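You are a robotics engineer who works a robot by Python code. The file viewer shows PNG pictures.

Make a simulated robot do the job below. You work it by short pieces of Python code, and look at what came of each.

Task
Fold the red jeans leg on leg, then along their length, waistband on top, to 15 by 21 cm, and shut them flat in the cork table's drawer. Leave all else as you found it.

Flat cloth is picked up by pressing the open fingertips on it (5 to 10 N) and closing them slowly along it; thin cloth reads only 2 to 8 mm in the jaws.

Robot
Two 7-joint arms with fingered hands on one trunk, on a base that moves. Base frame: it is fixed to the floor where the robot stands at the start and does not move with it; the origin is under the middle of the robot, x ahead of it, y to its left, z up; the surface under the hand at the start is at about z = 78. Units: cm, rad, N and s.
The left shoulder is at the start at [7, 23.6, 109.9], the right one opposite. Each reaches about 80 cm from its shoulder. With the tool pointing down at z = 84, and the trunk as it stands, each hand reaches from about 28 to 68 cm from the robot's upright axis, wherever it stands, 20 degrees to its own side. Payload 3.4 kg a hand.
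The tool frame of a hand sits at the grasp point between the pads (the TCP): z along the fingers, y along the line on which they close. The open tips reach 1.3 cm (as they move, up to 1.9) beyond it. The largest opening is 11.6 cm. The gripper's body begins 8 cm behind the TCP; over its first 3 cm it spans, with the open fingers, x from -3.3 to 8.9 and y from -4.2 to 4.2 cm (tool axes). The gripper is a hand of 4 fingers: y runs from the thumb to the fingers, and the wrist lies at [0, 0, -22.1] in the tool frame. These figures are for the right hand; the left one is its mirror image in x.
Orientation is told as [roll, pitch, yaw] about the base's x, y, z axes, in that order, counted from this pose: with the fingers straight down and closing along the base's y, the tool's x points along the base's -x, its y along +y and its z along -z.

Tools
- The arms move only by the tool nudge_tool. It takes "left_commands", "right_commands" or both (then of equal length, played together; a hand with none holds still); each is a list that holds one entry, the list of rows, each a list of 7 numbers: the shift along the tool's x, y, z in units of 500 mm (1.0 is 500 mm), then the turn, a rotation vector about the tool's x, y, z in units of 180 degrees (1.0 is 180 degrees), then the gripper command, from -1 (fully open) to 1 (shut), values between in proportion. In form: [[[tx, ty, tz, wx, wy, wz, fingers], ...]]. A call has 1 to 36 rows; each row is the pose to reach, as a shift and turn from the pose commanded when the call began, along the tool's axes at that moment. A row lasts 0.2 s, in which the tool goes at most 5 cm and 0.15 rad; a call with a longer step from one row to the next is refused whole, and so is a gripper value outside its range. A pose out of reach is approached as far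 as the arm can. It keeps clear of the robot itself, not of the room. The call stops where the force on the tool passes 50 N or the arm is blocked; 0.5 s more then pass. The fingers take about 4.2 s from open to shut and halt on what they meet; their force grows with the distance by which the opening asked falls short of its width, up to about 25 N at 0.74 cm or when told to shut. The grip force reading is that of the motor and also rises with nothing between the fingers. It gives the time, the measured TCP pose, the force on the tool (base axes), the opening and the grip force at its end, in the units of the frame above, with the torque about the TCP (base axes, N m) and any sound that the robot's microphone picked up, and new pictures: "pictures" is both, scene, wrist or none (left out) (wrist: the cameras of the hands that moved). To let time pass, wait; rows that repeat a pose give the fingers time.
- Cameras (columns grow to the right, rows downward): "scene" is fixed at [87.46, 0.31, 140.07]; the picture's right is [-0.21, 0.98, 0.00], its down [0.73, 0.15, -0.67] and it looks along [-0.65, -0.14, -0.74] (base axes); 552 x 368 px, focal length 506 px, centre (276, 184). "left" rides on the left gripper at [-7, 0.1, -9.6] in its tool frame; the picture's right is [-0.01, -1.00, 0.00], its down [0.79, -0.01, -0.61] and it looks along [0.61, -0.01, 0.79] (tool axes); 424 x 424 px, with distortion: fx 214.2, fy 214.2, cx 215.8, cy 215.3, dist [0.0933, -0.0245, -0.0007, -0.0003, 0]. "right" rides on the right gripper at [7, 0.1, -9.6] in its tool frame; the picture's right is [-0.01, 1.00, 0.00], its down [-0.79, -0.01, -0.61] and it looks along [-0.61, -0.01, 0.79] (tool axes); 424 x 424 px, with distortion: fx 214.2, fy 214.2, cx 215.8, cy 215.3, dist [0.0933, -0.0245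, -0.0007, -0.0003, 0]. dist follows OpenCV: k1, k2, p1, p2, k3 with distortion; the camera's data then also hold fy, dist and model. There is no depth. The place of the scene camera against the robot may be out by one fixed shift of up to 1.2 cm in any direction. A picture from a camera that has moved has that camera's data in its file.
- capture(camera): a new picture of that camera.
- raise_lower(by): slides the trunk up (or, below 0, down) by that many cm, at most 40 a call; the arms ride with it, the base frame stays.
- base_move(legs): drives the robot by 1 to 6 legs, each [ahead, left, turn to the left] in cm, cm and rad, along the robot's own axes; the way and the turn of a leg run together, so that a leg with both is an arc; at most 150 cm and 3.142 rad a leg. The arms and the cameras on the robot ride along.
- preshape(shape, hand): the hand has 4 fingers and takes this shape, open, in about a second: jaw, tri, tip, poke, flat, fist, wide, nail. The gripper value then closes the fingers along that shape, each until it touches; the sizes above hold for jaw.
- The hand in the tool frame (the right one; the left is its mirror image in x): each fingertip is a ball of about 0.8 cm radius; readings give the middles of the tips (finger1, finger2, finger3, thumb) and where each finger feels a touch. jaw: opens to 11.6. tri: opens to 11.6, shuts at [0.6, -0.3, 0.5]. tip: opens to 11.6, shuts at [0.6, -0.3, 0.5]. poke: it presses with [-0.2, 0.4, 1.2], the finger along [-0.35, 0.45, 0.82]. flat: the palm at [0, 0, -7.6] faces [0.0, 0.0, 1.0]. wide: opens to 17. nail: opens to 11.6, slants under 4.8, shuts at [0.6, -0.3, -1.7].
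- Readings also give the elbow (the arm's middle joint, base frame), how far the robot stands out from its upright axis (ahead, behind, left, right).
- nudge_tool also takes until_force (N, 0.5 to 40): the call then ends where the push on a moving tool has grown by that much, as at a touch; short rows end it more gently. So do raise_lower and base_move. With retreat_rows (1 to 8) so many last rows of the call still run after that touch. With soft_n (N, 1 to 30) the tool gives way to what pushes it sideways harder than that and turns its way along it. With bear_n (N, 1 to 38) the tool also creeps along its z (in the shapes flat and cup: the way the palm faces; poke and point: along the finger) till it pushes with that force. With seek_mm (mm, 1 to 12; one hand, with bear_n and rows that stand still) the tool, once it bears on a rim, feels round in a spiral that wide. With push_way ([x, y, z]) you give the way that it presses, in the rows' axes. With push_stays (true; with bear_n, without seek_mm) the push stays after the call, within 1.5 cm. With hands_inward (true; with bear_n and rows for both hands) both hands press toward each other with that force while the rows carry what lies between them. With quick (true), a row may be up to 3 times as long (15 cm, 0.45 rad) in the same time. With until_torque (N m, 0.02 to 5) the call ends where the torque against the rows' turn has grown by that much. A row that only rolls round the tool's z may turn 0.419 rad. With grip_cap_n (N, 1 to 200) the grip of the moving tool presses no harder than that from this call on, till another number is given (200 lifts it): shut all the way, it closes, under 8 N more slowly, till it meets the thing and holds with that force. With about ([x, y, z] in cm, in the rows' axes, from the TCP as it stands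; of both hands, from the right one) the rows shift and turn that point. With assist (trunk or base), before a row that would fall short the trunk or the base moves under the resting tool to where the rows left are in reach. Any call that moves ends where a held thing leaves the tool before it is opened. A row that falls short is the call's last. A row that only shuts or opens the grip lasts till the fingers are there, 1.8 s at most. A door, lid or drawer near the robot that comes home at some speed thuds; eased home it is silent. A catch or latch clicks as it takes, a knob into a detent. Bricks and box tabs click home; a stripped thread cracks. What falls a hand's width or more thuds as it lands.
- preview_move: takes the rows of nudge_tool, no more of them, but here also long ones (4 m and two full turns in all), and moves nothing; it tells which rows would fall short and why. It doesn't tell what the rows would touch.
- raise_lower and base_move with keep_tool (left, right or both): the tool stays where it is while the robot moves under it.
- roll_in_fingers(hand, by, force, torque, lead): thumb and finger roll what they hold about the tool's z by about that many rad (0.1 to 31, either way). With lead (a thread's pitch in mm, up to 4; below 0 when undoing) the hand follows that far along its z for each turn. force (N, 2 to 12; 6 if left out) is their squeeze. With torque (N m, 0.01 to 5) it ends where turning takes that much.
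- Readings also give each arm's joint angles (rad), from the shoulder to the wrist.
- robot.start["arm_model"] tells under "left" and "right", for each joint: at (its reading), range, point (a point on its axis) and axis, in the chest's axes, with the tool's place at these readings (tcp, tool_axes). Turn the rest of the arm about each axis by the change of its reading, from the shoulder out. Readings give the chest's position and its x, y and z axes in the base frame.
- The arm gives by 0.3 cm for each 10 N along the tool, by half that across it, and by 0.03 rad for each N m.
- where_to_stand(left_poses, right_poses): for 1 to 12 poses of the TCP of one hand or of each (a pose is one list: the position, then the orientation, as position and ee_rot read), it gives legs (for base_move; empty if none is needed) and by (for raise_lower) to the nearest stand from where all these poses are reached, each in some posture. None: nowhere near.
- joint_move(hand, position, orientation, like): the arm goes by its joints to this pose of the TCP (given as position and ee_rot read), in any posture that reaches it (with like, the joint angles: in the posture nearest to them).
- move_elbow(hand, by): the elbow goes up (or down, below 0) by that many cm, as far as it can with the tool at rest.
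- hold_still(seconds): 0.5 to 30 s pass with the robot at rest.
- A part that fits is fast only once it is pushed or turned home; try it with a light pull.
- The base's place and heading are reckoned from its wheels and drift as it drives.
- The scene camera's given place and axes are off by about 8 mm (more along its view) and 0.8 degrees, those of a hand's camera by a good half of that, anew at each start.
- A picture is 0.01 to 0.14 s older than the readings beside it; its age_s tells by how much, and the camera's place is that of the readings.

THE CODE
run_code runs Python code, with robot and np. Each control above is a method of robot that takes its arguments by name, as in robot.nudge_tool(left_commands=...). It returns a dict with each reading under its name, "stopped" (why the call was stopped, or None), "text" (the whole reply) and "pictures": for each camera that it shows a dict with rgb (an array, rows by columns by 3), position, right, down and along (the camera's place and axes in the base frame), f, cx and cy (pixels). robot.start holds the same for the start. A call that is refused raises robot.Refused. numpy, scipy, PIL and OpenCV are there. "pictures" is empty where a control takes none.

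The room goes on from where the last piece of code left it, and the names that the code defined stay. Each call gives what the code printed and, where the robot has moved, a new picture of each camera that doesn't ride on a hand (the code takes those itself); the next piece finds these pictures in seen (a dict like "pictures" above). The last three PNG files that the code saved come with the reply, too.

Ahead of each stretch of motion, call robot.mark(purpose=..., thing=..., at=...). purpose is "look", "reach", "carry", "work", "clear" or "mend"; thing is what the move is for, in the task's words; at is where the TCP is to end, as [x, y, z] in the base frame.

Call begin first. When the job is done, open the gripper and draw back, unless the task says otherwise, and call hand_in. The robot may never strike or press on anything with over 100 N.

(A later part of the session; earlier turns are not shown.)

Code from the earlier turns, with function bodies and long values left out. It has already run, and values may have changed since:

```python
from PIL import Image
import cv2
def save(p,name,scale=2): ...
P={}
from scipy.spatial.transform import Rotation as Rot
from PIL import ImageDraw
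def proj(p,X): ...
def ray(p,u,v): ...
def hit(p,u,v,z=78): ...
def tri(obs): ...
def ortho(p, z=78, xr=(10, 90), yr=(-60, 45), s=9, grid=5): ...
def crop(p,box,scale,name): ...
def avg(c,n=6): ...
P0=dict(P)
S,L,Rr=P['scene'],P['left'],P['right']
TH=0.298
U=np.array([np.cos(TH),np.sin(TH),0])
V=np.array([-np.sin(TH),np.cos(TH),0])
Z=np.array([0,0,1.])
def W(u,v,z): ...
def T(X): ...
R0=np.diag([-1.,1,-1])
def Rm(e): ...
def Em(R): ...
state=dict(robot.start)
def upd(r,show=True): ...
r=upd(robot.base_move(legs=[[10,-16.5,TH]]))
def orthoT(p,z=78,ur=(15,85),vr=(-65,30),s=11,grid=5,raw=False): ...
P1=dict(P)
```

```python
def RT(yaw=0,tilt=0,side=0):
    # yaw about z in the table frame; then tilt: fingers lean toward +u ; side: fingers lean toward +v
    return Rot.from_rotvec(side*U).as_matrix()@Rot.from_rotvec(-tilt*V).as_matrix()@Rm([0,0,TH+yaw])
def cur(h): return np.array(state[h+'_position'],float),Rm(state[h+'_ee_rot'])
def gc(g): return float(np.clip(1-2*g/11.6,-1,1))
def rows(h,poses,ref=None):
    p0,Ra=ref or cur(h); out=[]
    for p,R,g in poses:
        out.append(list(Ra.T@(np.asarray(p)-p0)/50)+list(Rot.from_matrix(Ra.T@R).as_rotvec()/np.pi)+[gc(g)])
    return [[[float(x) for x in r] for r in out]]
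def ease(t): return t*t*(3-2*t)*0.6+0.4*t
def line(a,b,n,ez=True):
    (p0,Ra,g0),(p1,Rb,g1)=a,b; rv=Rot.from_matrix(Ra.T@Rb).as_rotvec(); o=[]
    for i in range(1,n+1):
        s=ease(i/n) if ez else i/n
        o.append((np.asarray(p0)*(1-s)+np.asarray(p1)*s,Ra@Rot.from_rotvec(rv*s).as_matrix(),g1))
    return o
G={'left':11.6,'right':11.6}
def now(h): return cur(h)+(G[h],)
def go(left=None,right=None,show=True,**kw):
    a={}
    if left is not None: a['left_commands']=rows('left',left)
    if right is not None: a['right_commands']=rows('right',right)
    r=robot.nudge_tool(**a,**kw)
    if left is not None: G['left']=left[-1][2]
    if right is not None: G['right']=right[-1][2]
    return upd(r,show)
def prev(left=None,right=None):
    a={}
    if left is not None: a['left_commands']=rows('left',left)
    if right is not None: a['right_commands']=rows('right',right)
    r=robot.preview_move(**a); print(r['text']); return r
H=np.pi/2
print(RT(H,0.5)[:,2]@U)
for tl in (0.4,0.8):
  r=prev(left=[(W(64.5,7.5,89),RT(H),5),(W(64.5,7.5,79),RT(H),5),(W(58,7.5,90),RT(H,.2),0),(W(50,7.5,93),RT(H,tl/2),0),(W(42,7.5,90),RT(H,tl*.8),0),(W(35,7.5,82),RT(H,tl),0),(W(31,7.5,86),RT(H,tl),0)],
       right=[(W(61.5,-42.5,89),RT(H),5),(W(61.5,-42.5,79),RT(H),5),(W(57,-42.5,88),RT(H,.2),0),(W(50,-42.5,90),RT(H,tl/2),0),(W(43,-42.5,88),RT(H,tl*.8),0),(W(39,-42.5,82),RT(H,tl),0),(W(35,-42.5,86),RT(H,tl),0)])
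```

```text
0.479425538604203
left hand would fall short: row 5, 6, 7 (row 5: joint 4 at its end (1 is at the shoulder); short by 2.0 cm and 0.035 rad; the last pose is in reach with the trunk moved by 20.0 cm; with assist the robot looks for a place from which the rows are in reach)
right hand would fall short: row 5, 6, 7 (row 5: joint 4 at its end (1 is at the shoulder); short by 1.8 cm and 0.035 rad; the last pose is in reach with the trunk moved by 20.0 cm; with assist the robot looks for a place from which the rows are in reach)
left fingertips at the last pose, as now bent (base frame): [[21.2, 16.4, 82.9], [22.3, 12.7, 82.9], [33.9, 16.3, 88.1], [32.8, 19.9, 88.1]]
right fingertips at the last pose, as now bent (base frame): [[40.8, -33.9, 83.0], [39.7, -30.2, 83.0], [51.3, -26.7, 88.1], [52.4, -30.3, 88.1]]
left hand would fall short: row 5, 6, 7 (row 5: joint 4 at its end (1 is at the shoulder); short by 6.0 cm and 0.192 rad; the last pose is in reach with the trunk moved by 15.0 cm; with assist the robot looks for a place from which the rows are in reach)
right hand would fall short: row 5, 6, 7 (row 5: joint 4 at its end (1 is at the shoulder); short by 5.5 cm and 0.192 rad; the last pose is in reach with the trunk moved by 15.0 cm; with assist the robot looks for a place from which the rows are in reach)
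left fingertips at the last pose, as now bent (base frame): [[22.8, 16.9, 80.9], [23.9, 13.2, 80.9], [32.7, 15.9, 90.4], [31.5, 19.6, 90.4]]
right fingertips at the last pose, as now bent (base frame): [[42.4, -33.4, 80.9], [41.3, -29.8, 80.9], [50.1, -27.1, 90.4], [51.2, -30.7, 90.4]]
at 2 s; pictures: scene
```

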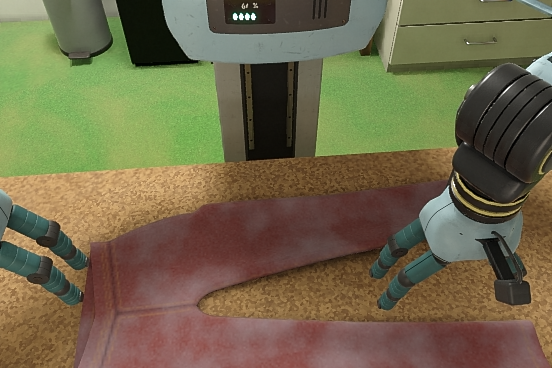

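```python
AM=robot.start['arm_model']
def fk(h,q,full=False):
    m=AM[h]; Rt=np.eye(3); t=np.zeros(3); pts=[]
    for i in range(7):
        a=np.array(m['axis'][i]); a/=np.linalg.norm(a); p=np.array(m['point'][i])
        pts.append(Rt@p+t)
        Ri=Rot.from_rotvec(a*(q[i]-m['at'][i])).as_matrix()
        t=t+Rt@(p-Ri@p); Rt=Rt@Ri
    p=Rt@np.array(m['tcp'])+t; R=Rt@np.array(m['tool_axes']).T
    return (p,R,pts) if full else (p,R)
for q4 in (0.035,0.3,0.5,0.8,1.6,2.3,2.51):
    q=list(AM['left']['at']); q[3]=q4
    p,R,pts=fk('left',q,True); print(q4,np.linalg.norm(pts[5]-pts[1]).round(1))
from scipy.optimize import least_squares
def chest(dz=0):
    return np.array(state['chest position'])+[0,0,dz],np.array(state['chest axes']).T
def ik(h,p,R,q0=None,dz=0,ch=None):
    c,C=ch or chest(dz); pl=C.T@(np.asarray(p)-c); Rl=C.T@R
    q0=np.array(q0 if q0 is not None else state[h+'_joint angles']); rg=np.array(AM[h]['range'])
    def f(q):
        a,B=fk(h,q); return np.r_[a-pl,30*Rot.from_matrix(B@Rl.T).as_rotvec(),0.1*(q-q0)]
    s=least_squares(f,np.clip(q0,rg[:,0]+.03,rg[:,1]-.03),bounds=(rg[:,0]+.02,rg[:,1]-.02))
    return s.x,np.linalg.norm(s.fun[:6])
for dz in (8,12,15):
  print('dz',dz)
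  for h,ps in (('left',[(W(64.5,7.5,79),RT(H)),(W(50,7.5,93),RT(H,.4)),(W(42,7.5,90),RT(H,.6)),(W(35,7.5,82),RT(H,.8)),(W(31,7.5,86),RT(H,.8))]),('right',[(W(61.5,-42.5,79),RT(H)),(W(50,-42.5,90),RT(H,.4)),(W(43,-42.5,88),RT(H,.6)),(W(39,-42.5,82),RT(H,.8)),(W(35,-42.5,86),RT(H,.8))])):
    q=None
    for p,R in ps:
        q,e=ik(h,p,R,q,dz); print(h,T(p).round(0),q.round(2),round(e,2))
```

```text
0.035 57.8
0.3 57.9
0.5 57.3
0.8 55.4
1.6 44.4
2.3 28.9
2.51 23.5
dz 8
left [64.  7. 79.] [ 1.25  0.54 -1.56  1.02 -1.73  1.29  0.49] 0.0
left [50.  7. 93.] [ 1.3   1.29 -1.46  2.35 -2.08  1.33  1.1 ] 0.0
left [42.  7. 90.] [ 0.74  1.39 -1.21  2.49 -2.54  1.18  1.24] 5.42
left [35.  7. 82.] [-1.13 -0.24  0.09  2.49 -2.78  0.57 -0.51] 2.68
left [31.  7. 86.] [-1.13 -0.38  0.29  2.49 -2.3   0.7  -0.95] 7.4
right [ 62. -42.  79.] [ 1.42  0.71 -1.89  1.29 -1.57  1.14  0.61] 0.0
right [ 50. -42.  90.] [ 1.52  1.36 -1.81  2.35 -2.15  1.19  1.14] 0.0
right [ 43. -42.  88.] [ 0.71  1.49 -1.31  2.49 -2.66  1.06  1.31] 4.24
right [ 39. -42.  82.] [-0.96 -0.26  0.16  2.49 -2.84  0.73 -0.43] 1.76
right [ 35. -42.  86.] [-1.13 -0.38  0.23  2.49 -2.43  0.6  -0.86] 6.29
dz 12
left [64.  7. 79.] [ 1.18  0.47 -1.57  0.89 -1.73  1.22  0.43] 0.0
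left [50.  7. 93.] [ 1.19  1.26 -1.49  2.31 -2.21  1.25  1.12] 0.0
left [42.  7. 90.] [ 0.71  1.4  -1.4   2.49 -2.81  1.11  1.38] 3.28
left [35.  7. 82.] [-1.12 -0.2   0.08  2.45 -2.84  0.56 -0.43] 0.0
left [31.  7. 86.] [-1.13 -0.38  0.23  2.49 -2.48  0.69 -0.84] 4.41
right [ 62. -42.  79.] [ 1.34  0.65 -1.9   1.19 -1.57  1.07  0.58] 0.0
right [ 50. -42.  90.] [ 1.4   1.32 -1.83  2.3  -2.27  1.12  1.19] 0.0
right [ 43. -42.  88.] [-0.41  1.28 -0.3   2.49 -2.84  1.1   1.16] 1.86
right [ 39. -42.  82.] [-0.96 -0.26  0.15  2.42 -2.84  0.68 -0.45] 0.01
right [ 35. -42.  86.] [-1.13 -0.38  0.19  2.49 -2.56  0.61 -0.76] 2.76
dz 15
left [64.  7. 79.] [ 1.14  0.39 -1.58  0.75 -1.73  1.16  0.37] 0.0
left [50.  7. 93.] [ 1.1   1.24 -1.5   2.27 -2.29  1.2   1.14] 0.0
left [42.  7. 90.] [ 0.37  1.39 -1.11  2.49 -2.84  1.11  1.34] 1.81
left [35.  7. 82.] [-1.08 -0.16  0.08  2.34 -2.84  0.49 -0.41] 0.0
left [31.  7. 86.] [-1.13 -0.38  0.21  2.47 -2.55  0.68 -0.8 ] 2.96
right [ 62. -42.  79.] [ 1.27  0.6  -1.9   1.09 -1.57  1.02  0.54] 0.0
right [ 50. -42.  90.] [ 1.31  1.28 -1.82  2.25 -2.36  1.06  1.22] 0.0
right [ 43. -42.  88.] [-0.61  1.05 -0.09  2.47 -2.84  1.1   0.91] 1.89
right [ 39. -42.  82.] [-0.93 -0.21  0.15  2.31 -2.84  0.59 -0.42] 0.0
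right [ 35. -42.  86.] [-1.13 -0.38  0.18  2.49 -2.64  0.63 -0.7 ] 0.11
at 2 s; pictures: none, as the robot has not moved
```

```python
robot.mark(purpose='reach',thing='red jeans, far leg edge',at=list(W(63.5,7.5,86)))
r=go(left=line(now('left'),(W(63.5,7.5,86),RT(H),5),15),right=line(now('right'),(W(61,-42,86),RT(H),5),15))
for c in P: P[c]=avg(c)
P2=dict(P); st2=dict(state)
save(P['left'],'left.png');save(P['right'],'right.png')
print(r['text'])
```

```text
t 6.7 stopped: None
  left T [63.47  7.51 86.03] rot [-0.002, 0.003, 1.871] F [0.8, 0.0, -0.1] gap 5.08 gf 0.1
  right T [ 60.97 -41.93  86.05] rot [0.0, 0.002, 1.869] F [0.2, 0.1, 0.3] gap 4.96 gf 0.1
time_s: 6.7
left_position: [58.47, 25.82, 86.03]
left_ee_rot: [-0.002, 0.003, 1.871]
left_contact_force: [0.8, 0.0, -0.1]
left_moment: [0.0, 0.11, 0.01]
left_finger_gap: 5.08
left_finger_force: 0.1
left_shape: jaw
left_fingertips: [[-1.89, 3.27, 0.36], [1.85, 3.38, 0.39], [1.89, -3.29, 0.39], [-1.91, -3.31, 0.39]]
left_joint angles: [1.489, 0.7, -1.489, 1.323, -1.637, 1.578, 0.604]
left_elbow: [28.3, 32.2, 108.2]
right_position: [70.59, -22.18, 86.05]
right_ee_rot: [0.0, 0.002, 1.869]
right_contact_force: [0.2, 0.1, 0.3]
right_moment: [-0.01, 0.02, 0.01]
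right_finger_gap: 4.96
right_finger_force: 0.1
right_shape: jaw
right_fingertips: [[1.87, 3.25, 0.5], [-1.81, 3.33, 0.46], [-1.95, -3.3, 0.52], [1.87, -3.25, 0.52]]
right_joint angles: [1.688, 0.843, -1.777, 1.524, -1.491, 1.456, 0.686]
right_elbow: [51.2, -45.8, 111.6]
left joints allow a turn about the tool's z of: [3.491, -2.443]
right joints allow a turn about the tool's z of: [2.269, -3.665]
trunk travel left (down, up): [-60.5, 33.5]
robot x, y, heading: [12.22, -14.21, 0.312]
stands out: [63.0, 26.0, 46.0, 49.0]
chest position: [12.52, -14.1, 109.76]
chest axes: [[0.9504, 0.3109, -0.0033], [-0.3109, 0.9504, 0.0001], [0.0032, 0.0009, 1.0]]
at 7 s; pictures: scene, left.png, right.png
```

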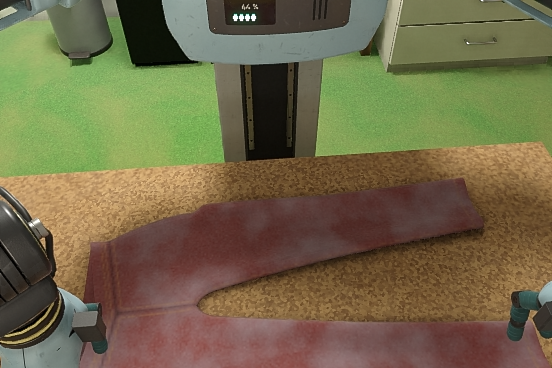

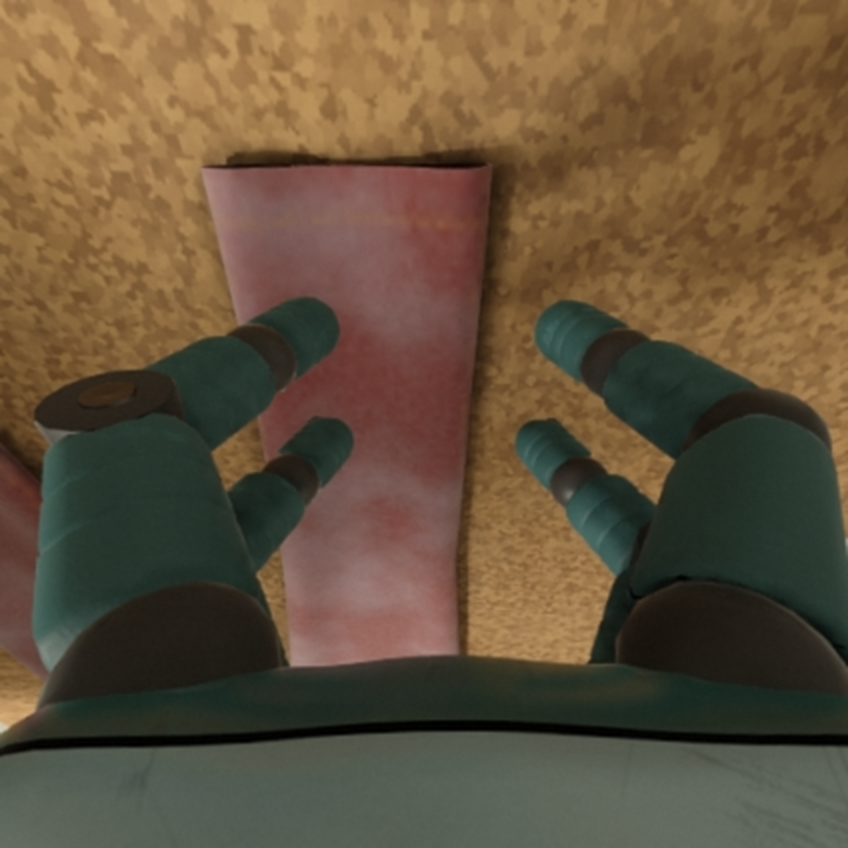

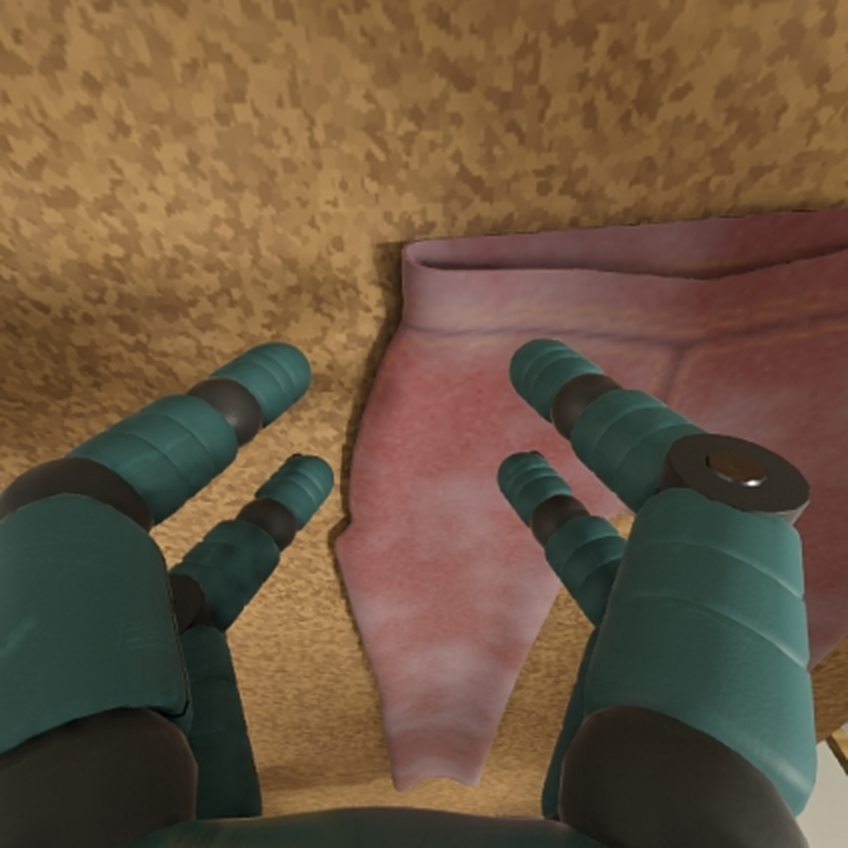

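```python
def tips(st,h):
    p=np.array(st[h+'_position']);R=Rm(st[h+'_ee_rot']); return p+np.array(st[h+'_fingertips'])@R.T
def drawtips(p,pts,name,scale=2):
    im=Image.fromarray(p['rgb']); im=im.resize((im.width*scale,im.height*scale),Image.LANCZOS); d=ImageDraw.Draw(im)
    for X in pts:
        u,v=proj(p,X); rr=0.8*p['f']/((X-p['position'])@p['along'])*scale
        u=(u+.5)*scale;v=(v+.5)*scale
        d.ellipse([u-rr,v-rr,u+rr,v+rr],outline=(255,255,0))
    im.save(name)
drawtips(P2['left'],tips(st2,'left'),'left.png');drawtips(P2['right'],tips(st2,'right'),'right.png')
drawtips(P0['scene'],np.r_[tips(robot.start,'left'),tips(robot.start,'right')],'a.png')
```

```text
at 7 s; pictures: left.png, right.png, a.png
```

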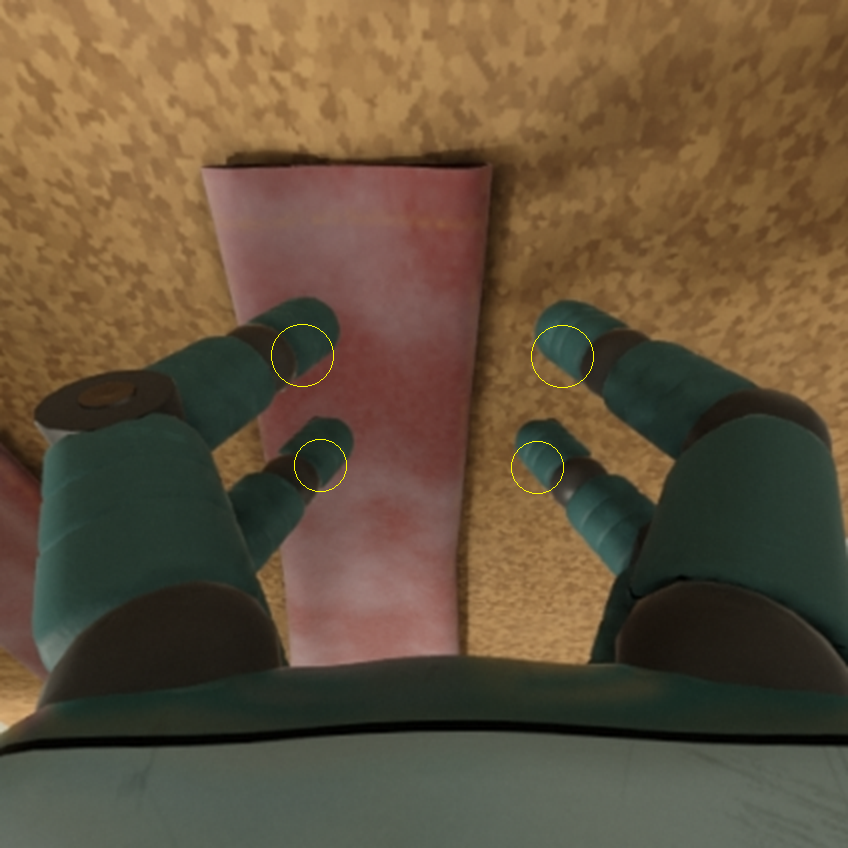

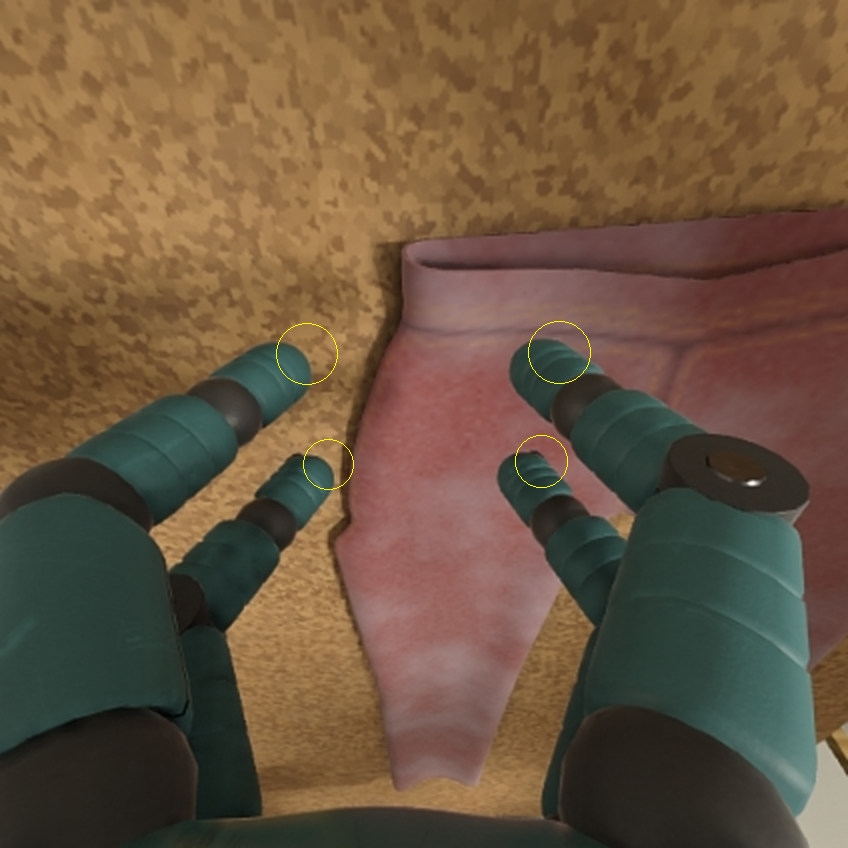

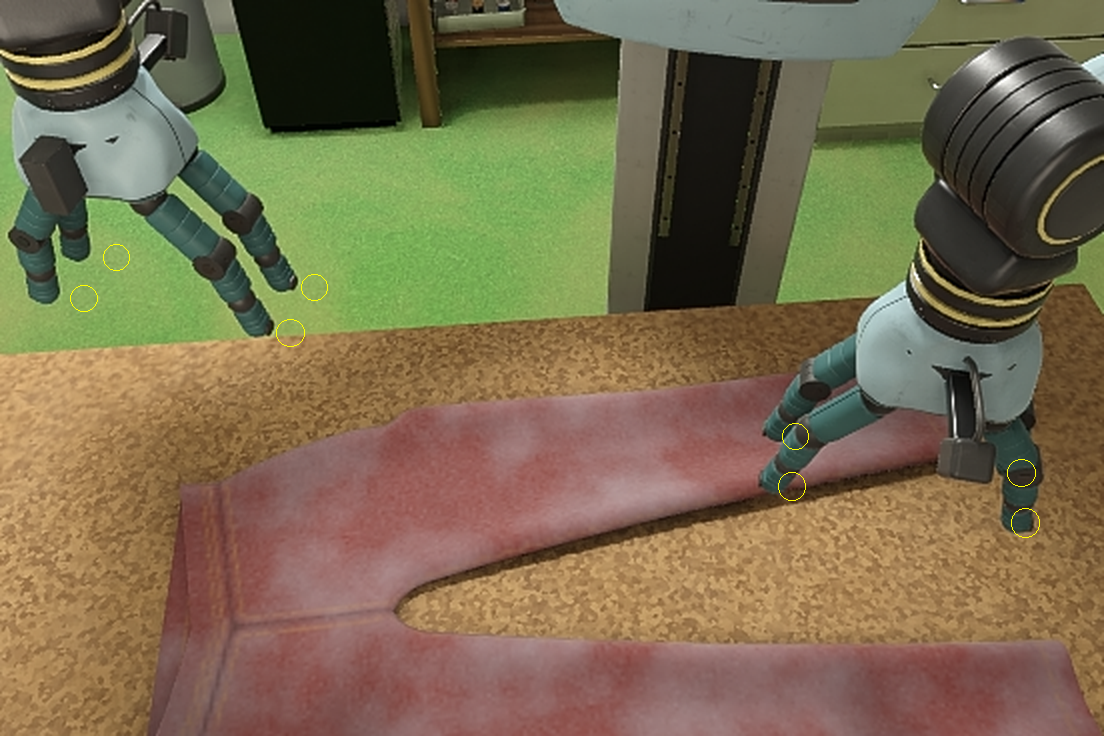

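```python
views={'S':(P2['scene'],'scene',None),'L0':(P0['left'],'left',0),'R0':(P0['right'],'right',0),'L1':(P1['left'],'left',1),'R1':(P1['right'],'right',1),'L2':(P2['left'],'left',1),'R2':(P2['right'],'right',1)}
CAL={'scene':np.zeros(6),'left':np.zeros(6),'right':np.zeros(6)}; ODO={0:np.zeros(3),1:np.zeros(3)}; ZT=78.
def corr(p,c,cal=None,odo=None):
    x=(cal or CAL)[c]; M=np.stack([p['right'],p['down'],p['along']],1)
    u_,_,vt=np.linalg.svd(M); M=u_@vt
    pos=p['position']+M@x[:3]; M=M@Rot.from_rotvec(x[3:]).as_matrix()
    if odo is not None:
        Q=Rot.from_rotvec([0,0,odo[2]]).as_matrix(); pos=Q@pos+[odo[0],odo[1],0]; M=Q@M
    q=dict(p); q.update(position=pos,right=M[:,0],down=M[:,1],along=M[:,2]); return q
def vw(k,cal=None,odo=None):
    p,c,o=views[k]; return corr(p,c,cal,None if o is None else (odo or ODO)[o])
UR=(20,85);VR=(-70,30);SS=6
def prep(k):
    im=orthoT(vw(k),z=ZT,ur=UR,vr=VR,s=SS,raw=True).astype(np.float32)
    r,g,b=im[...,0],im[...,1],im[...,2]
    bl=cv2.GaussianBlur(im,(0,0),1.5)
    m=(bl[...,0]>bl[...,1]*1.1)&(bl[...,1]>bl[...,2]*1.25)&(bl[...,0]>50)
    y=np.log(im.mean(2)+5); y=cv2.GaussianBlur(y,(0,0),0.9)-cv2.GaussianBlur(y,(0,0),4)
    return y*m,m
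def match(a,b,hw=15,sr=22,th=0.5):
    (A,ma),(B,mb)=a,b; out=[]
    for r in range(hw+sr,A.shape[0]-hw-sr,15):
        for c in range(hw+sr,A.shape[1]-hw-sr,15):
            if ma[r-hw:r+hw+1,c-hw:c+hw+1].mean()<0.99 or mb[r-hw:r+hw+1,c-hw:c+hw+1].mean()<0.8: continue
            res=cv2.matchTemplate(B[r-hw-sr:r+hw+sr+1,c-hw-sr:c+hw+sr+1],A[r-hw:r+hw+1,c-hw:c+hw+1],cv2.TM_CCOEFF_NORMED)
            _,mx,_,(x,y)=cv2.minMaxLoc(res)
            if mx<th or x in(0,2*sr) or y in (0,2*sr): continue
            dx=(res[y,x-1]-res[y,x+1])/(2*(res[y,x-1]-2*mx+res[y,x+1])); dy=(res[y-1,x]-res[y+1,x])/(2*(res[y-1,x]-2*mx+res[y+1,x]))
            out.append((r,c,r+y-sr+dy,c+x-sr+dx,mx))
    return np.array(out)
def allmatch(sr=22,th=0.5):
    pr={k:prep(k) for k in views}; ks=list(views); M=[]
    for i in range(len(ks)):
        for j in range(i+1,len(ks)):
            m=match(pr[ks[i]],pr[ks[j]],sr=sr,th=th)
            if len(m)<3: continue
            print(ks[i],ks[j],len(m),np.median((m[:,2:4]-m[:,:2])/SS,0).round(2),np.std((m[:,2:4]-m[:,:2])/SS,0).round(2))
            f=lambda r,c:(UR[1]-r[:,None]/SS)*U+(VR[1]-c[:,None]/SS)*V+ZT*Z
            M.append((ks[i],ks[j],proj(vw(ks[i]),f(m[:,0],m[:,1])),proj(vw(ks[j]),f(m[:,2],m[:,3]))))
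    return M
M=allmatch()
```

```text
S L0 43 [-1.24 -0.47] [0.49 0.4 ]
S R0 15 [-1.06 -1.33] [0.07 0.06]
S L1 34 [-1.03 -1.98] [0.58 0.33]
S R2 3 [-0.29 -3.55] [0.   0.01]
L0 L1 30 [ 0.19 -1.06] [0.09 0.08]
R0 R1 99 [-0.06 -1.24] [0.07 0.08]
R0 R2 9 [-0.09 -2.31] [0.04 0.04]
R1 R2 9 [-0.1  -1.08] [0.05 0.04]
L2 R2 13 [-0.94 -0.38] [0.12 0.81]
at 7 s; pictures: none, as the robot has not moved
```

```python
def rays(p,uv):
    uv=np.asarray(uv,float).reshape(-1,2)
    if 'dist' in p:
        K=np.array([[p['f'],0,p['cx']],[0,p['fy'],p['cy']],[0,0,1]])
        xy=cv2.undistortPointsIter(uv[:,None,:],K,np.array(p['dist']),None,None,(3,50,1e-8))[:,0]
    else: xy=(uv-[p['cx'],p['cy']])/p['f']
    return xy[:,:1]*p['right']+xy[:,1:]*p['down']+p['along']
def hits(p,uv,z):
    d=rays(p,uv); return p['position']+d*((z-p['position'][2])/d[:,2:])
def near(p,pts,obs):
    pr=proj(p,pts); obs=np.array(obs,float)/2-0.5
    off=obs.mean(0)-pr.mean(0) if len(obs)==len(pts) else np.zeros(2)
    return [(pts[np.argmin(np.linalg.norm(pr+off-o,axis=1))],o) for o in obs]
TO=[('L2',near(P2['left'],tips(st2,'left'),[(309,327),(565,329),(329,442),(540,443)])),
    ('R2',near(P2['right'],tips(st2,'right'),[(281,372),(540,368),(309,478),(523,476)]))]
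SO=near(P0['scene'],tips(robot.start,'right'),[(43,290),(76,248),(258,323),(284,278)])
tl=tips(robot.start,'left'); pr=proj(P0['scene'],tl)
for o,g in (((776,429),(795,436)),((773,480),(791,486)),((1018,519),(1025,522))):
    SO.append((tl[np.argmin(np.linalg.norm(pr-np.array(g)/2,axis=1))],np.array(o)/2-.5))
def unpack(x): return {'scene':x[:6],'left':x[6:12],'right':x[12:18]},{0:x[18:21],1:np.zeros(3)},x[21]
def res(x):
    cal,odo,zt=unpack(x); o=[]
    for a,b,ua,ub in M:
        w=1/np.sqrt(max(1,len(ua)/15))
        o.append(w*((hits(vw(a,cal,odo),ua,zt)-hits(vw(b,cal,odo),ub,zt))[:,:2]/0.12).ravel())
    for k,obs in TO:
        p=corr(views[k][0],views[k][1],cal)
        for X,uv in obs: o.append((proj(p,X)-uv)/1.5)
    p=vw('S',cal,odo); Q=Rot.from_rotvec([0,0,odo[0][2]]).as_matrix()
    for X,uv in SO: o.append((proj(p,Q@X+[odo[0][0],odo[0][1],0])-uv)/1.5)
    o+= [x[:3]/1.5,x[3:6]/0.02,x[6:9]/.5,x[9:12]/.01,x[12:15]/.5,x[15:18]/.01,x[18:20]/1,[x[20]/.02],[(x[21]-78)/1]]
    return np.concatenate(o)
x=np.zeros(22);x[21]=78
for it in range(2):
    s=least_squares(res,x,loss='soft_l1',x_scale=np.r_[np.tile([1,1,1,.02,.02,.02],3),1,1,.02,1]); x=s.x
    CAL,ODO,ZT=unpack(x); print(CAL,ODO,ZT,np.median(np.abs(s.fun)))
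    if it==0: M=allmatch(sr=5,th=0.45)
def cp(c,n=4):
    return corr(avg(c,n),c)
for k in('S','L2','R2'): orthoT(vw(k),z=79).save('o_'+k+'.png')
```

```text
{'scene': array([ 2.50179504, -0.58566039,  1.74423278, -0.01421348, -0.00342495,
       -0.00282455]), 'left': array([-2.03577819e-01,  7.41494165e-01, -1.75241025e-01,  2.06425988e-03,
        8.07687894e-03,  4.58640231e-04]), 'right': array([ 5.48729535e-01, -4.36908046e-01,  6.57089380e-02,  2.91268713e-03,
        4.33232045e-04,  5.52769597e-03])} {0: array([-0.42176654,  0.34266223,  0.00949475]), 1: array([0., 0., 0.])} 78.07274508930749 0.06422036943065536
S L0 53 [ 0.   -0.01] [0.05 0.02]
S R0 14 [0.01 0.01] [0.03 0.01]
S L1 43 [ 0.01 -0.  ] [0.06 0.02]
S R2 5 [ 0.01 -0.01] [0.03 0.  ]
L0 L1 32 [-0.  0.] [0.06 0.01]
L0 R2 7 [-0.   -0.01] [0.05 0.02]
R0 R1 124 [-0. -0.] [0.02 0.01]
R0 R2 6 [0.01 0.01] [0.01 0.02]
L1 R2 5 [ 0.   -0.02] [0.05 0.01]
R1 R2 6 [0.   0.01] [0.01 0.01]
L2 R2 12 [-0.03 -0.  ] [0.02 0.05]
{'scene': array([ 2.47840238, -0.60421309,  1.75977922, -0.01429342, -0.00341336,
       -0.00335856]), 'left': array([-2.07009734e-01,  7.28817992e-01, -1.76367205e-01,  7.57726981e-04,
        8.89869546e-03, -2.82505227e-04]), 'right': array([ 5.59240700e-01, -4.53524365e-01,  7.66833019e-02,  2.16444635e-03,
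        6.72276755e-05,  4.88131857e-03])} {0: array([-0.4248639 ,  0.32530444,  0.00962281]), 1: array([0., 0., 0.])} 78.09601206971664 0.04695054355051263
at 7 s; pictures: o_S.png, o_L2.png, o_R2.png
```

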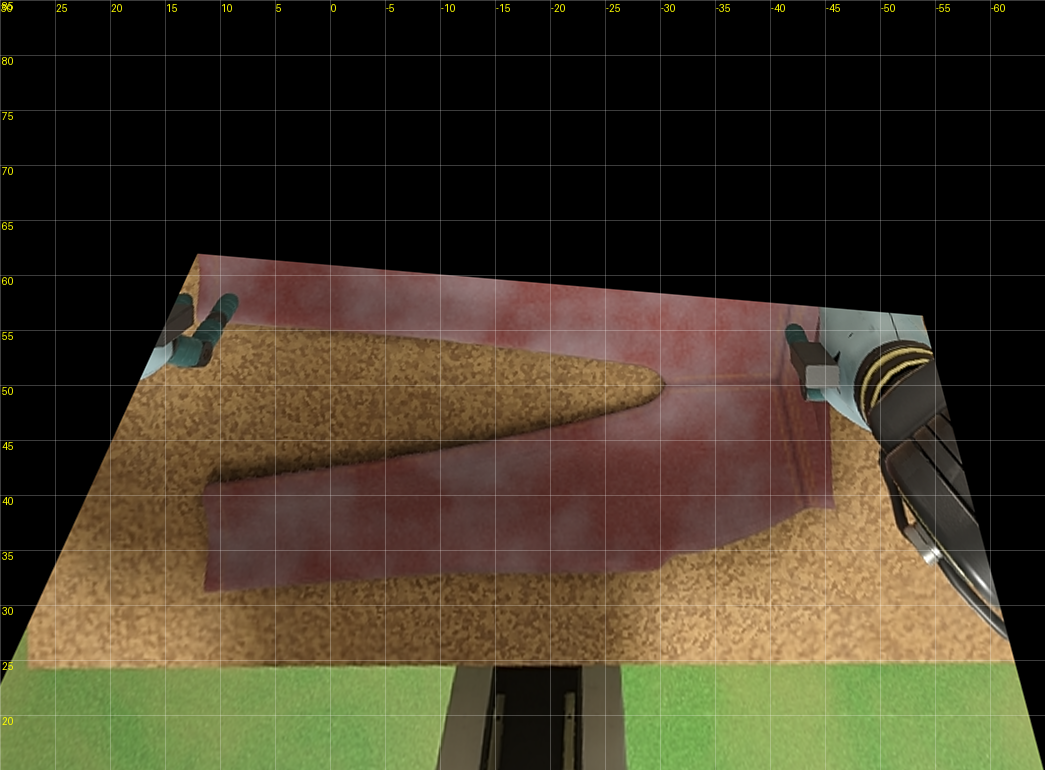

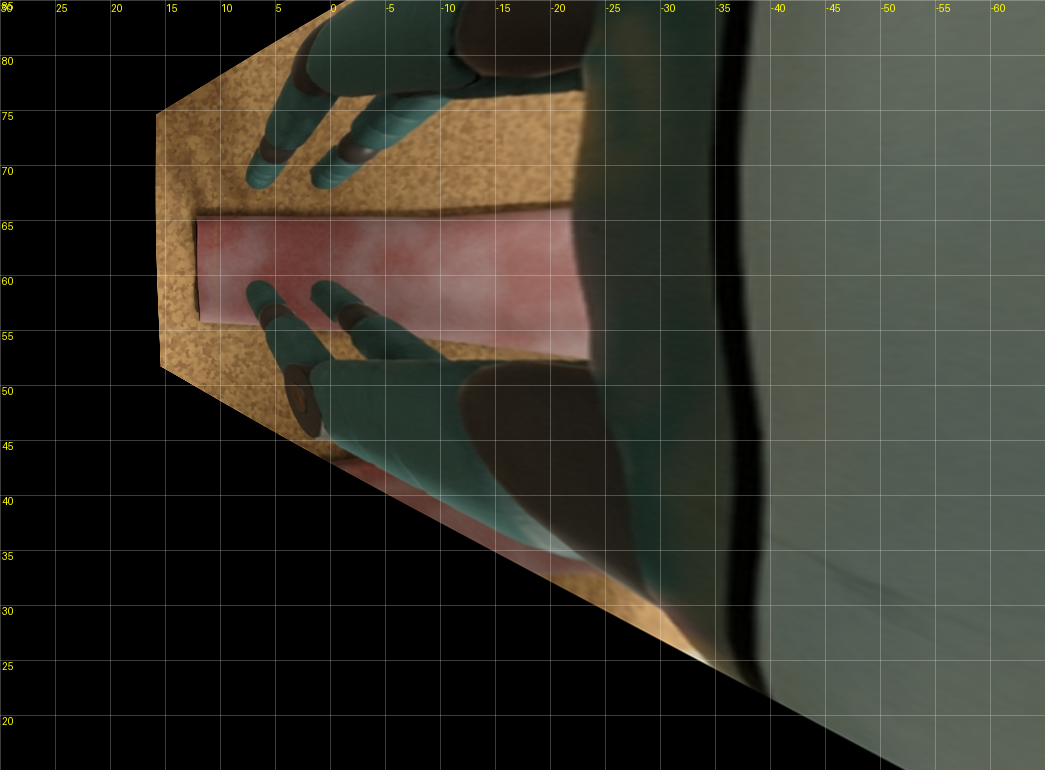

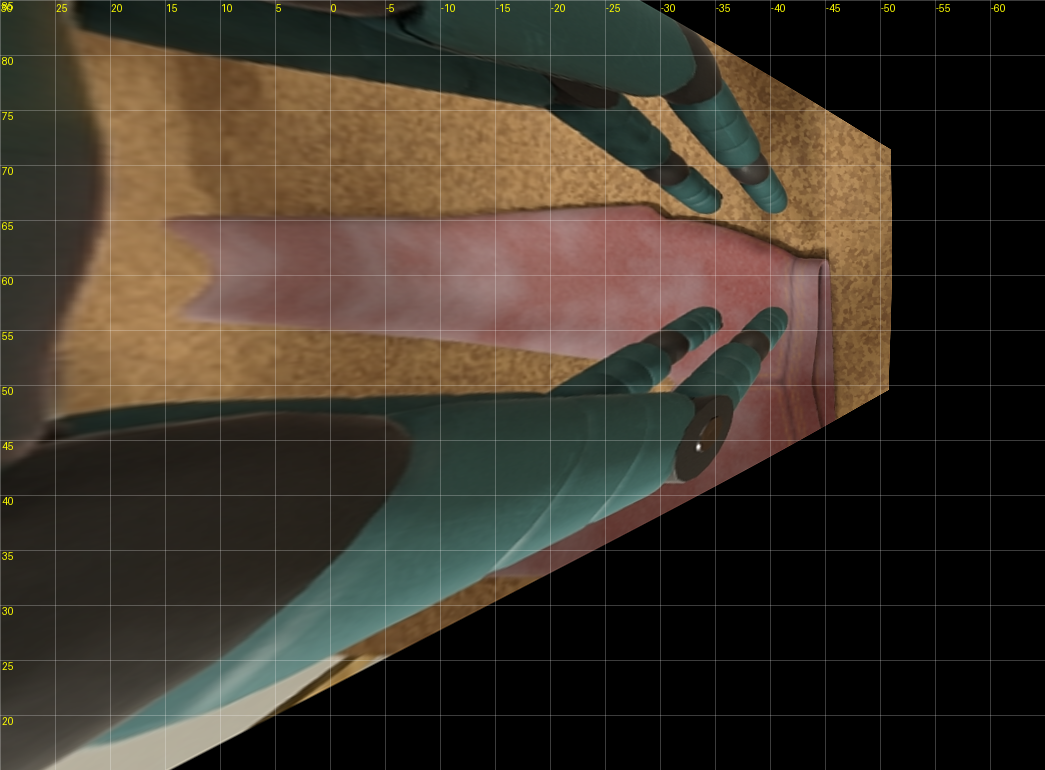

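```python
def wr(hs=('left','right')):
    for h in hs:
        P[h]=cp(h); save(P[h],h+'.png')
robot.mark(purpose='reach',thing='red jeans, far leg edge',at=list(W(63.2,8,79.6)))
r=go(left=line(now('left'),(W(63.2,8,80.4),RT(H,-0.05),5),5),right=line(now('right'),(W(60.7,-41.4,80.4),RT(H,-0.05),5),5))
r=go(left=[now('left')]*5,right=[now('right')]*5,bear_n=6)
print(r['text'])
wr()
```

```text
t 8.1 stopped: None
  left T [63.14  8.06 80.41] rot [0.049, 0.002, 1.869] F [0.3, 0.3, -0.7] gap 5.08 gf 0.0
  right T [ 60.7  -41.42  80.45] rot [0.047, -0.002, 1.869] F [0.2, 0.4, 0.3] gap 4.96 gf 0.1
t 9.5 stopped: None
  left T [63.09  8.04 79.47] rot [0.045, 0.002, 1.871] F [0.8, 1.1, 4.7] gap 5.08 gf 0.1
  right T [ 60.57 -41.4   79.55] rot [0.047, -0.002, 1.869] F [0.1, 0.4, 2.6] gap 4.96 gf 0.0
time_s: 9.5
left_position: [57.95, 26.21, 79.47]
left_ee_rot: [0.045, 0.002, 1.871]
left_contact_force: [0.8, 1.1, 4.7]
left_mean force: [0.53, 0.17, 0.13]
left_moment: [-0.03, -0.01, 0.04]
left_finger_gap: 5.08
left_finger_force: 0.1
left_shape: jaw
left_fingertips: [[-1.89, 3.27, 0.36], [1.85, 3.38, 0.39], [1.89, -3.29, 0.39], [-1.91, -3.31, 0.39]]
left_touch: [-, -, [1.79, -3.64, 1.26], [-1.92, -3.56, 1.25]]
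left_joint angles: [1.382, 0.661, -1.525, 1.232, -1.663, 1.491, 0.555]
left_elbow: [28.81, 31.4, 105.6]
right_position: [70.06, -21.79, 79.55]
right_ee_rot: [0.047, -0.002, 1.869]
right_contact_force: [0.1, 0.4, 2.6]
right_mean force: [0.12, 0.39, 0.62]
right_moment: [-0.04, -0.06, 0.0]
right_finger_gap: 4.96
right_finger_force: 0.0
right_shape: jaw
right_fingertips: [[1.87, 3.25, 0.5], [-1.81, 3.33, 0.46], [-1.95, -3.3, 0.52], [1.87, -3.25, 0.52]]
right_touch: [-, -, [-1.83, -3.58, 1.39], -]
right_joint angles: [1.564, 0.785, -1.806, 1.443, -1.515, 1.365, 0.667]
right_elbow: [51.8, -44.3, 109.0]
left joints allow a turn about the tool's z of: [3.491, -2.443]
right joints allow a turn about the tool's z of: [2.269, -3.665]
trunk travel left (down, up): [-60.5, 33.5]
robot x, y, heading: [12.22, -14.21, 0.312]
stands out: [63.0, 26.0, 45.0, 48.0]
chest position: [12.46, -14.13, 109.78]
chest axes: [[0.9504, 0.3109, -0.0027], [-0.3109, 0.9504, 0.0002], [0.0026, 0.0006, 1.0]]
at 9 s; pictures: scene, left.png, right.png
```

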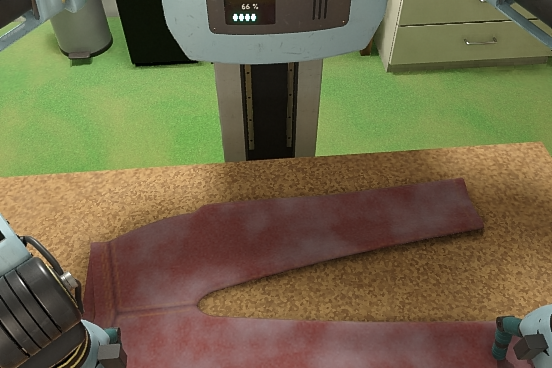

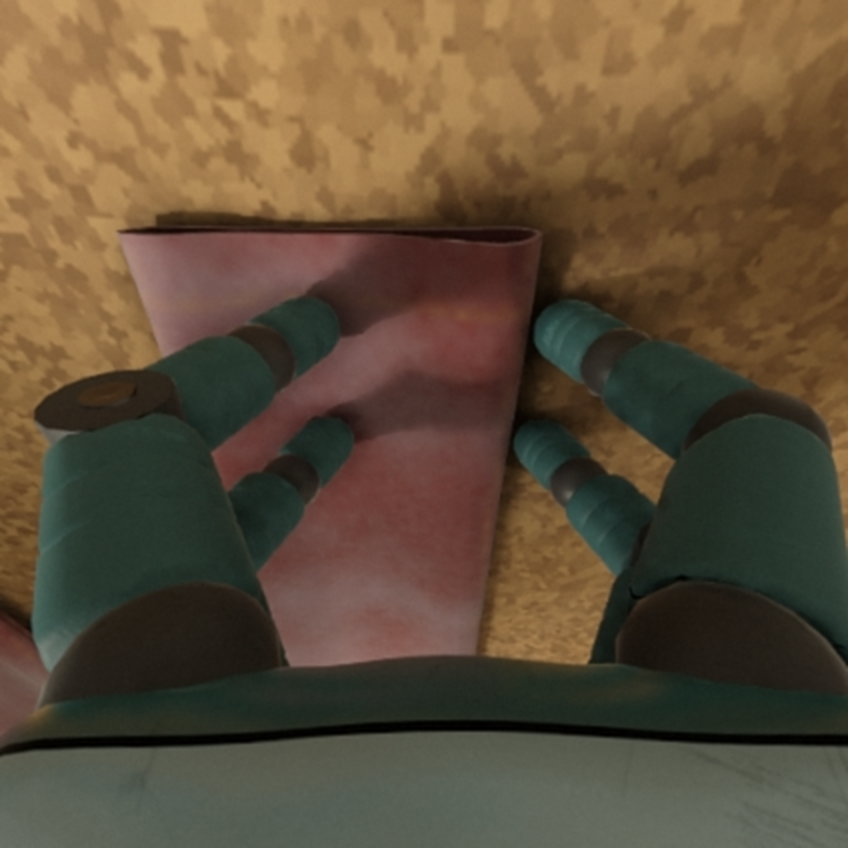

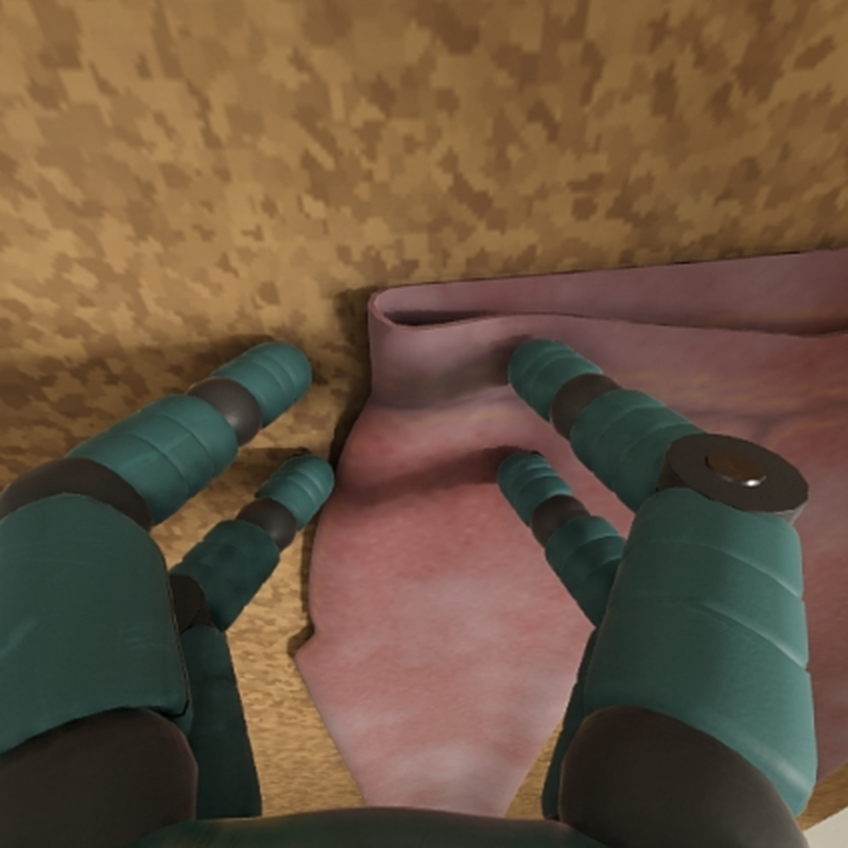

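```python
def closing(h,R,g0,n,pre=2,post=2,g1=0):
    p,Ra=cur(h); o=line((p,Ra,g0),(p,R,g0),pre) if pre else []
    for i in range(1,n+1): o.append((p,R,g0+(g1-g0)*i/n))
    return o+[(p,R,g1)]*post
r=go(left=closing('left',RT(H,-0.015),5,10),right=closing('right',RT(H,-0.015),5,10),bear_n=6)
print(r['text'])
wr()
```

```text
t 16.0 stopped: None
  left T [63.06  8.   79.28] rot [0.019, -0.003, 1.864] F [0.6, -0.5, 5.9] gap 1.4 gf 25.2
  right T [ 60.55 -41.37  79.38] rot [0.017, 0.0, 1.868] F [-1.9, 1.3, 6.2] gap 1.08 gf 25.0
time_s: 16.0
left_position: [57.93, 26.16, 79.28]
left_ee_rot: [0.019, -0.003, 1.864]
left_contact_force: [0.6, -0.5, 5.9]
left_mean force: [1.34, -0.25, 5.7]
left_moment: [-0.04, -0.07, 0.0]
left_finger_gap: 1.4
left_finger_force: 25.2
left_shape: jaw
left_fingertips: [[-1.98, 0.55, 0.09], [1.95, 0.71, 0.19], [1.85, -0.85, 0.2], [-1.78, -1.0, 0.23]]
left_joint angles: [1.379, 0.675, -1.529, 1.262, -1.682, 1.468, 0.567]
left_elbow: [28.5, 31.6, 105.5]
right_position: [70.03, -21.77, 79.38]
right_ee_rot: [0.017, 0.0, 1.868]
right_contact_force: [-1.9, 1.3, 6.2]
right_mean force: [-0.71, 0.63, 5.58]
right_moment: [-0.02, 0.13, -0.09]
right_finger_gap: 1.08
right_finger_force: 25.0
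right_shape: jaw
right_fingertips: [[1.93, 0.91, 0.2], [-1.95, 0.76, 0.33], [-1.9, -0.9, 0.31], [1.83, -0.89, 0.19]]
right_joint angles: [1.562, 0.801, -1.81, 1.477, -1.545, 1.339, 0.691]
right_elbow: [51.6, -44.8, 108.9]
left joints allow a turn about the tool's z of: [3.491, -2.443]
right joints allow a turn about the tool's z of: [2.269, -3.665]
trunk travel left (down, up): [-60.5, 33.5]
robot x, y, heading: [12.22, -14.2, 0.312]
stands out: [62.0, 26.0, 45.0, 48.0]
chest position: [12.34, -14.12, 109.77]
chest axes: [[0.9504, 0.3109, -0.0016], [-0.3109, 0.9504, -0.0002], [0.0014, 0.0007, 1.0]]
at 16 s; pictures: scene, left.png, right.png
```

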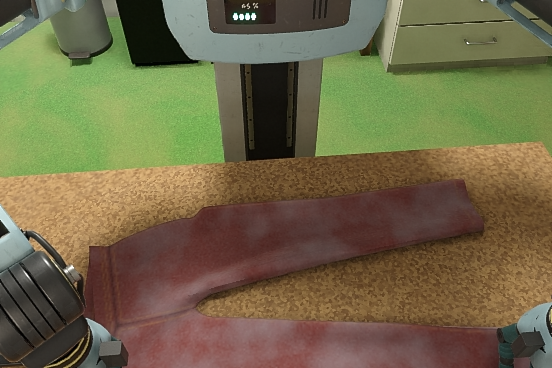

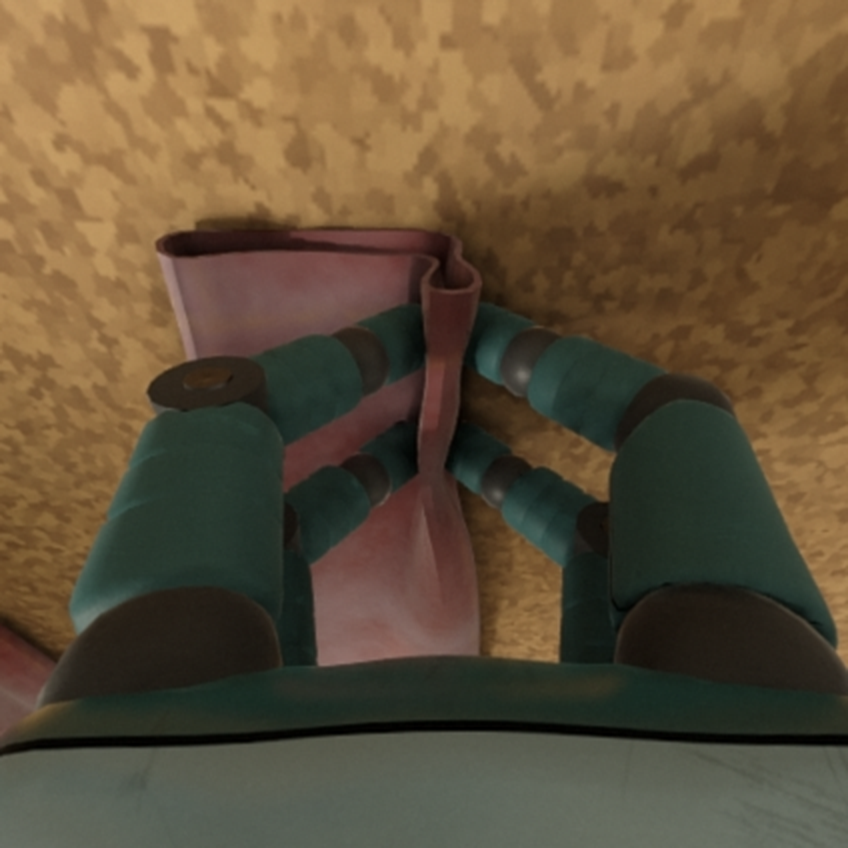

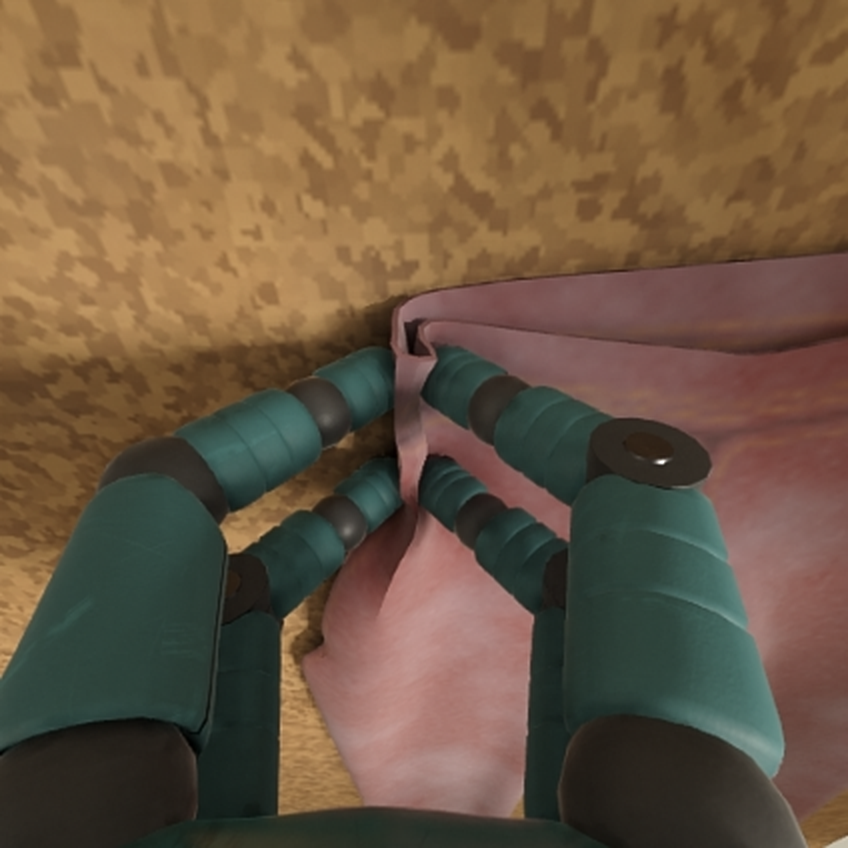

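```python
def arc1(phi,tilt,g=0):
    r=10.05-1.6*np.sin(phi)
    ur=50.5+r*np.cos(phi); zr=79.4+r*np.sin(phi)
    ul=ur-1.7+4.2*np.cos(phi); zl=zr+4.2*np.sin(phi)
    return (W(ul,8.1,zl),RT(H,tilt),g),(W(ur,-41.45,zr),RT(H,tilt),g)
n=12
ps=[arc1(np.radians(88)*ease(i/n),0.15*ease(i/n)**2) for i in range(1,n+1)]
robot.mark(purpose='work',thing='red jeans, fold leg on leg',at=list(ps[-1][1][0]))
r=go(left=[p[0] for p in ps],right=[p[1] for p in ps])
wr()
```

```text
t 19.0 stopped: None
  left T [49.29  8.06 91.72] rot [-0.145, 0.002, 1.871] F [1.4, -1.2, -1.0] gap 1.36 gf 25.1
  right T [ 50.91 -41.5   87.6 ] rot [-0.15, 0.003, 1.868] F [0.3, 1.2, 0.1] gap 1.08 gf 25.2
at 19 s; pictures: scene, left.png, right.png
```

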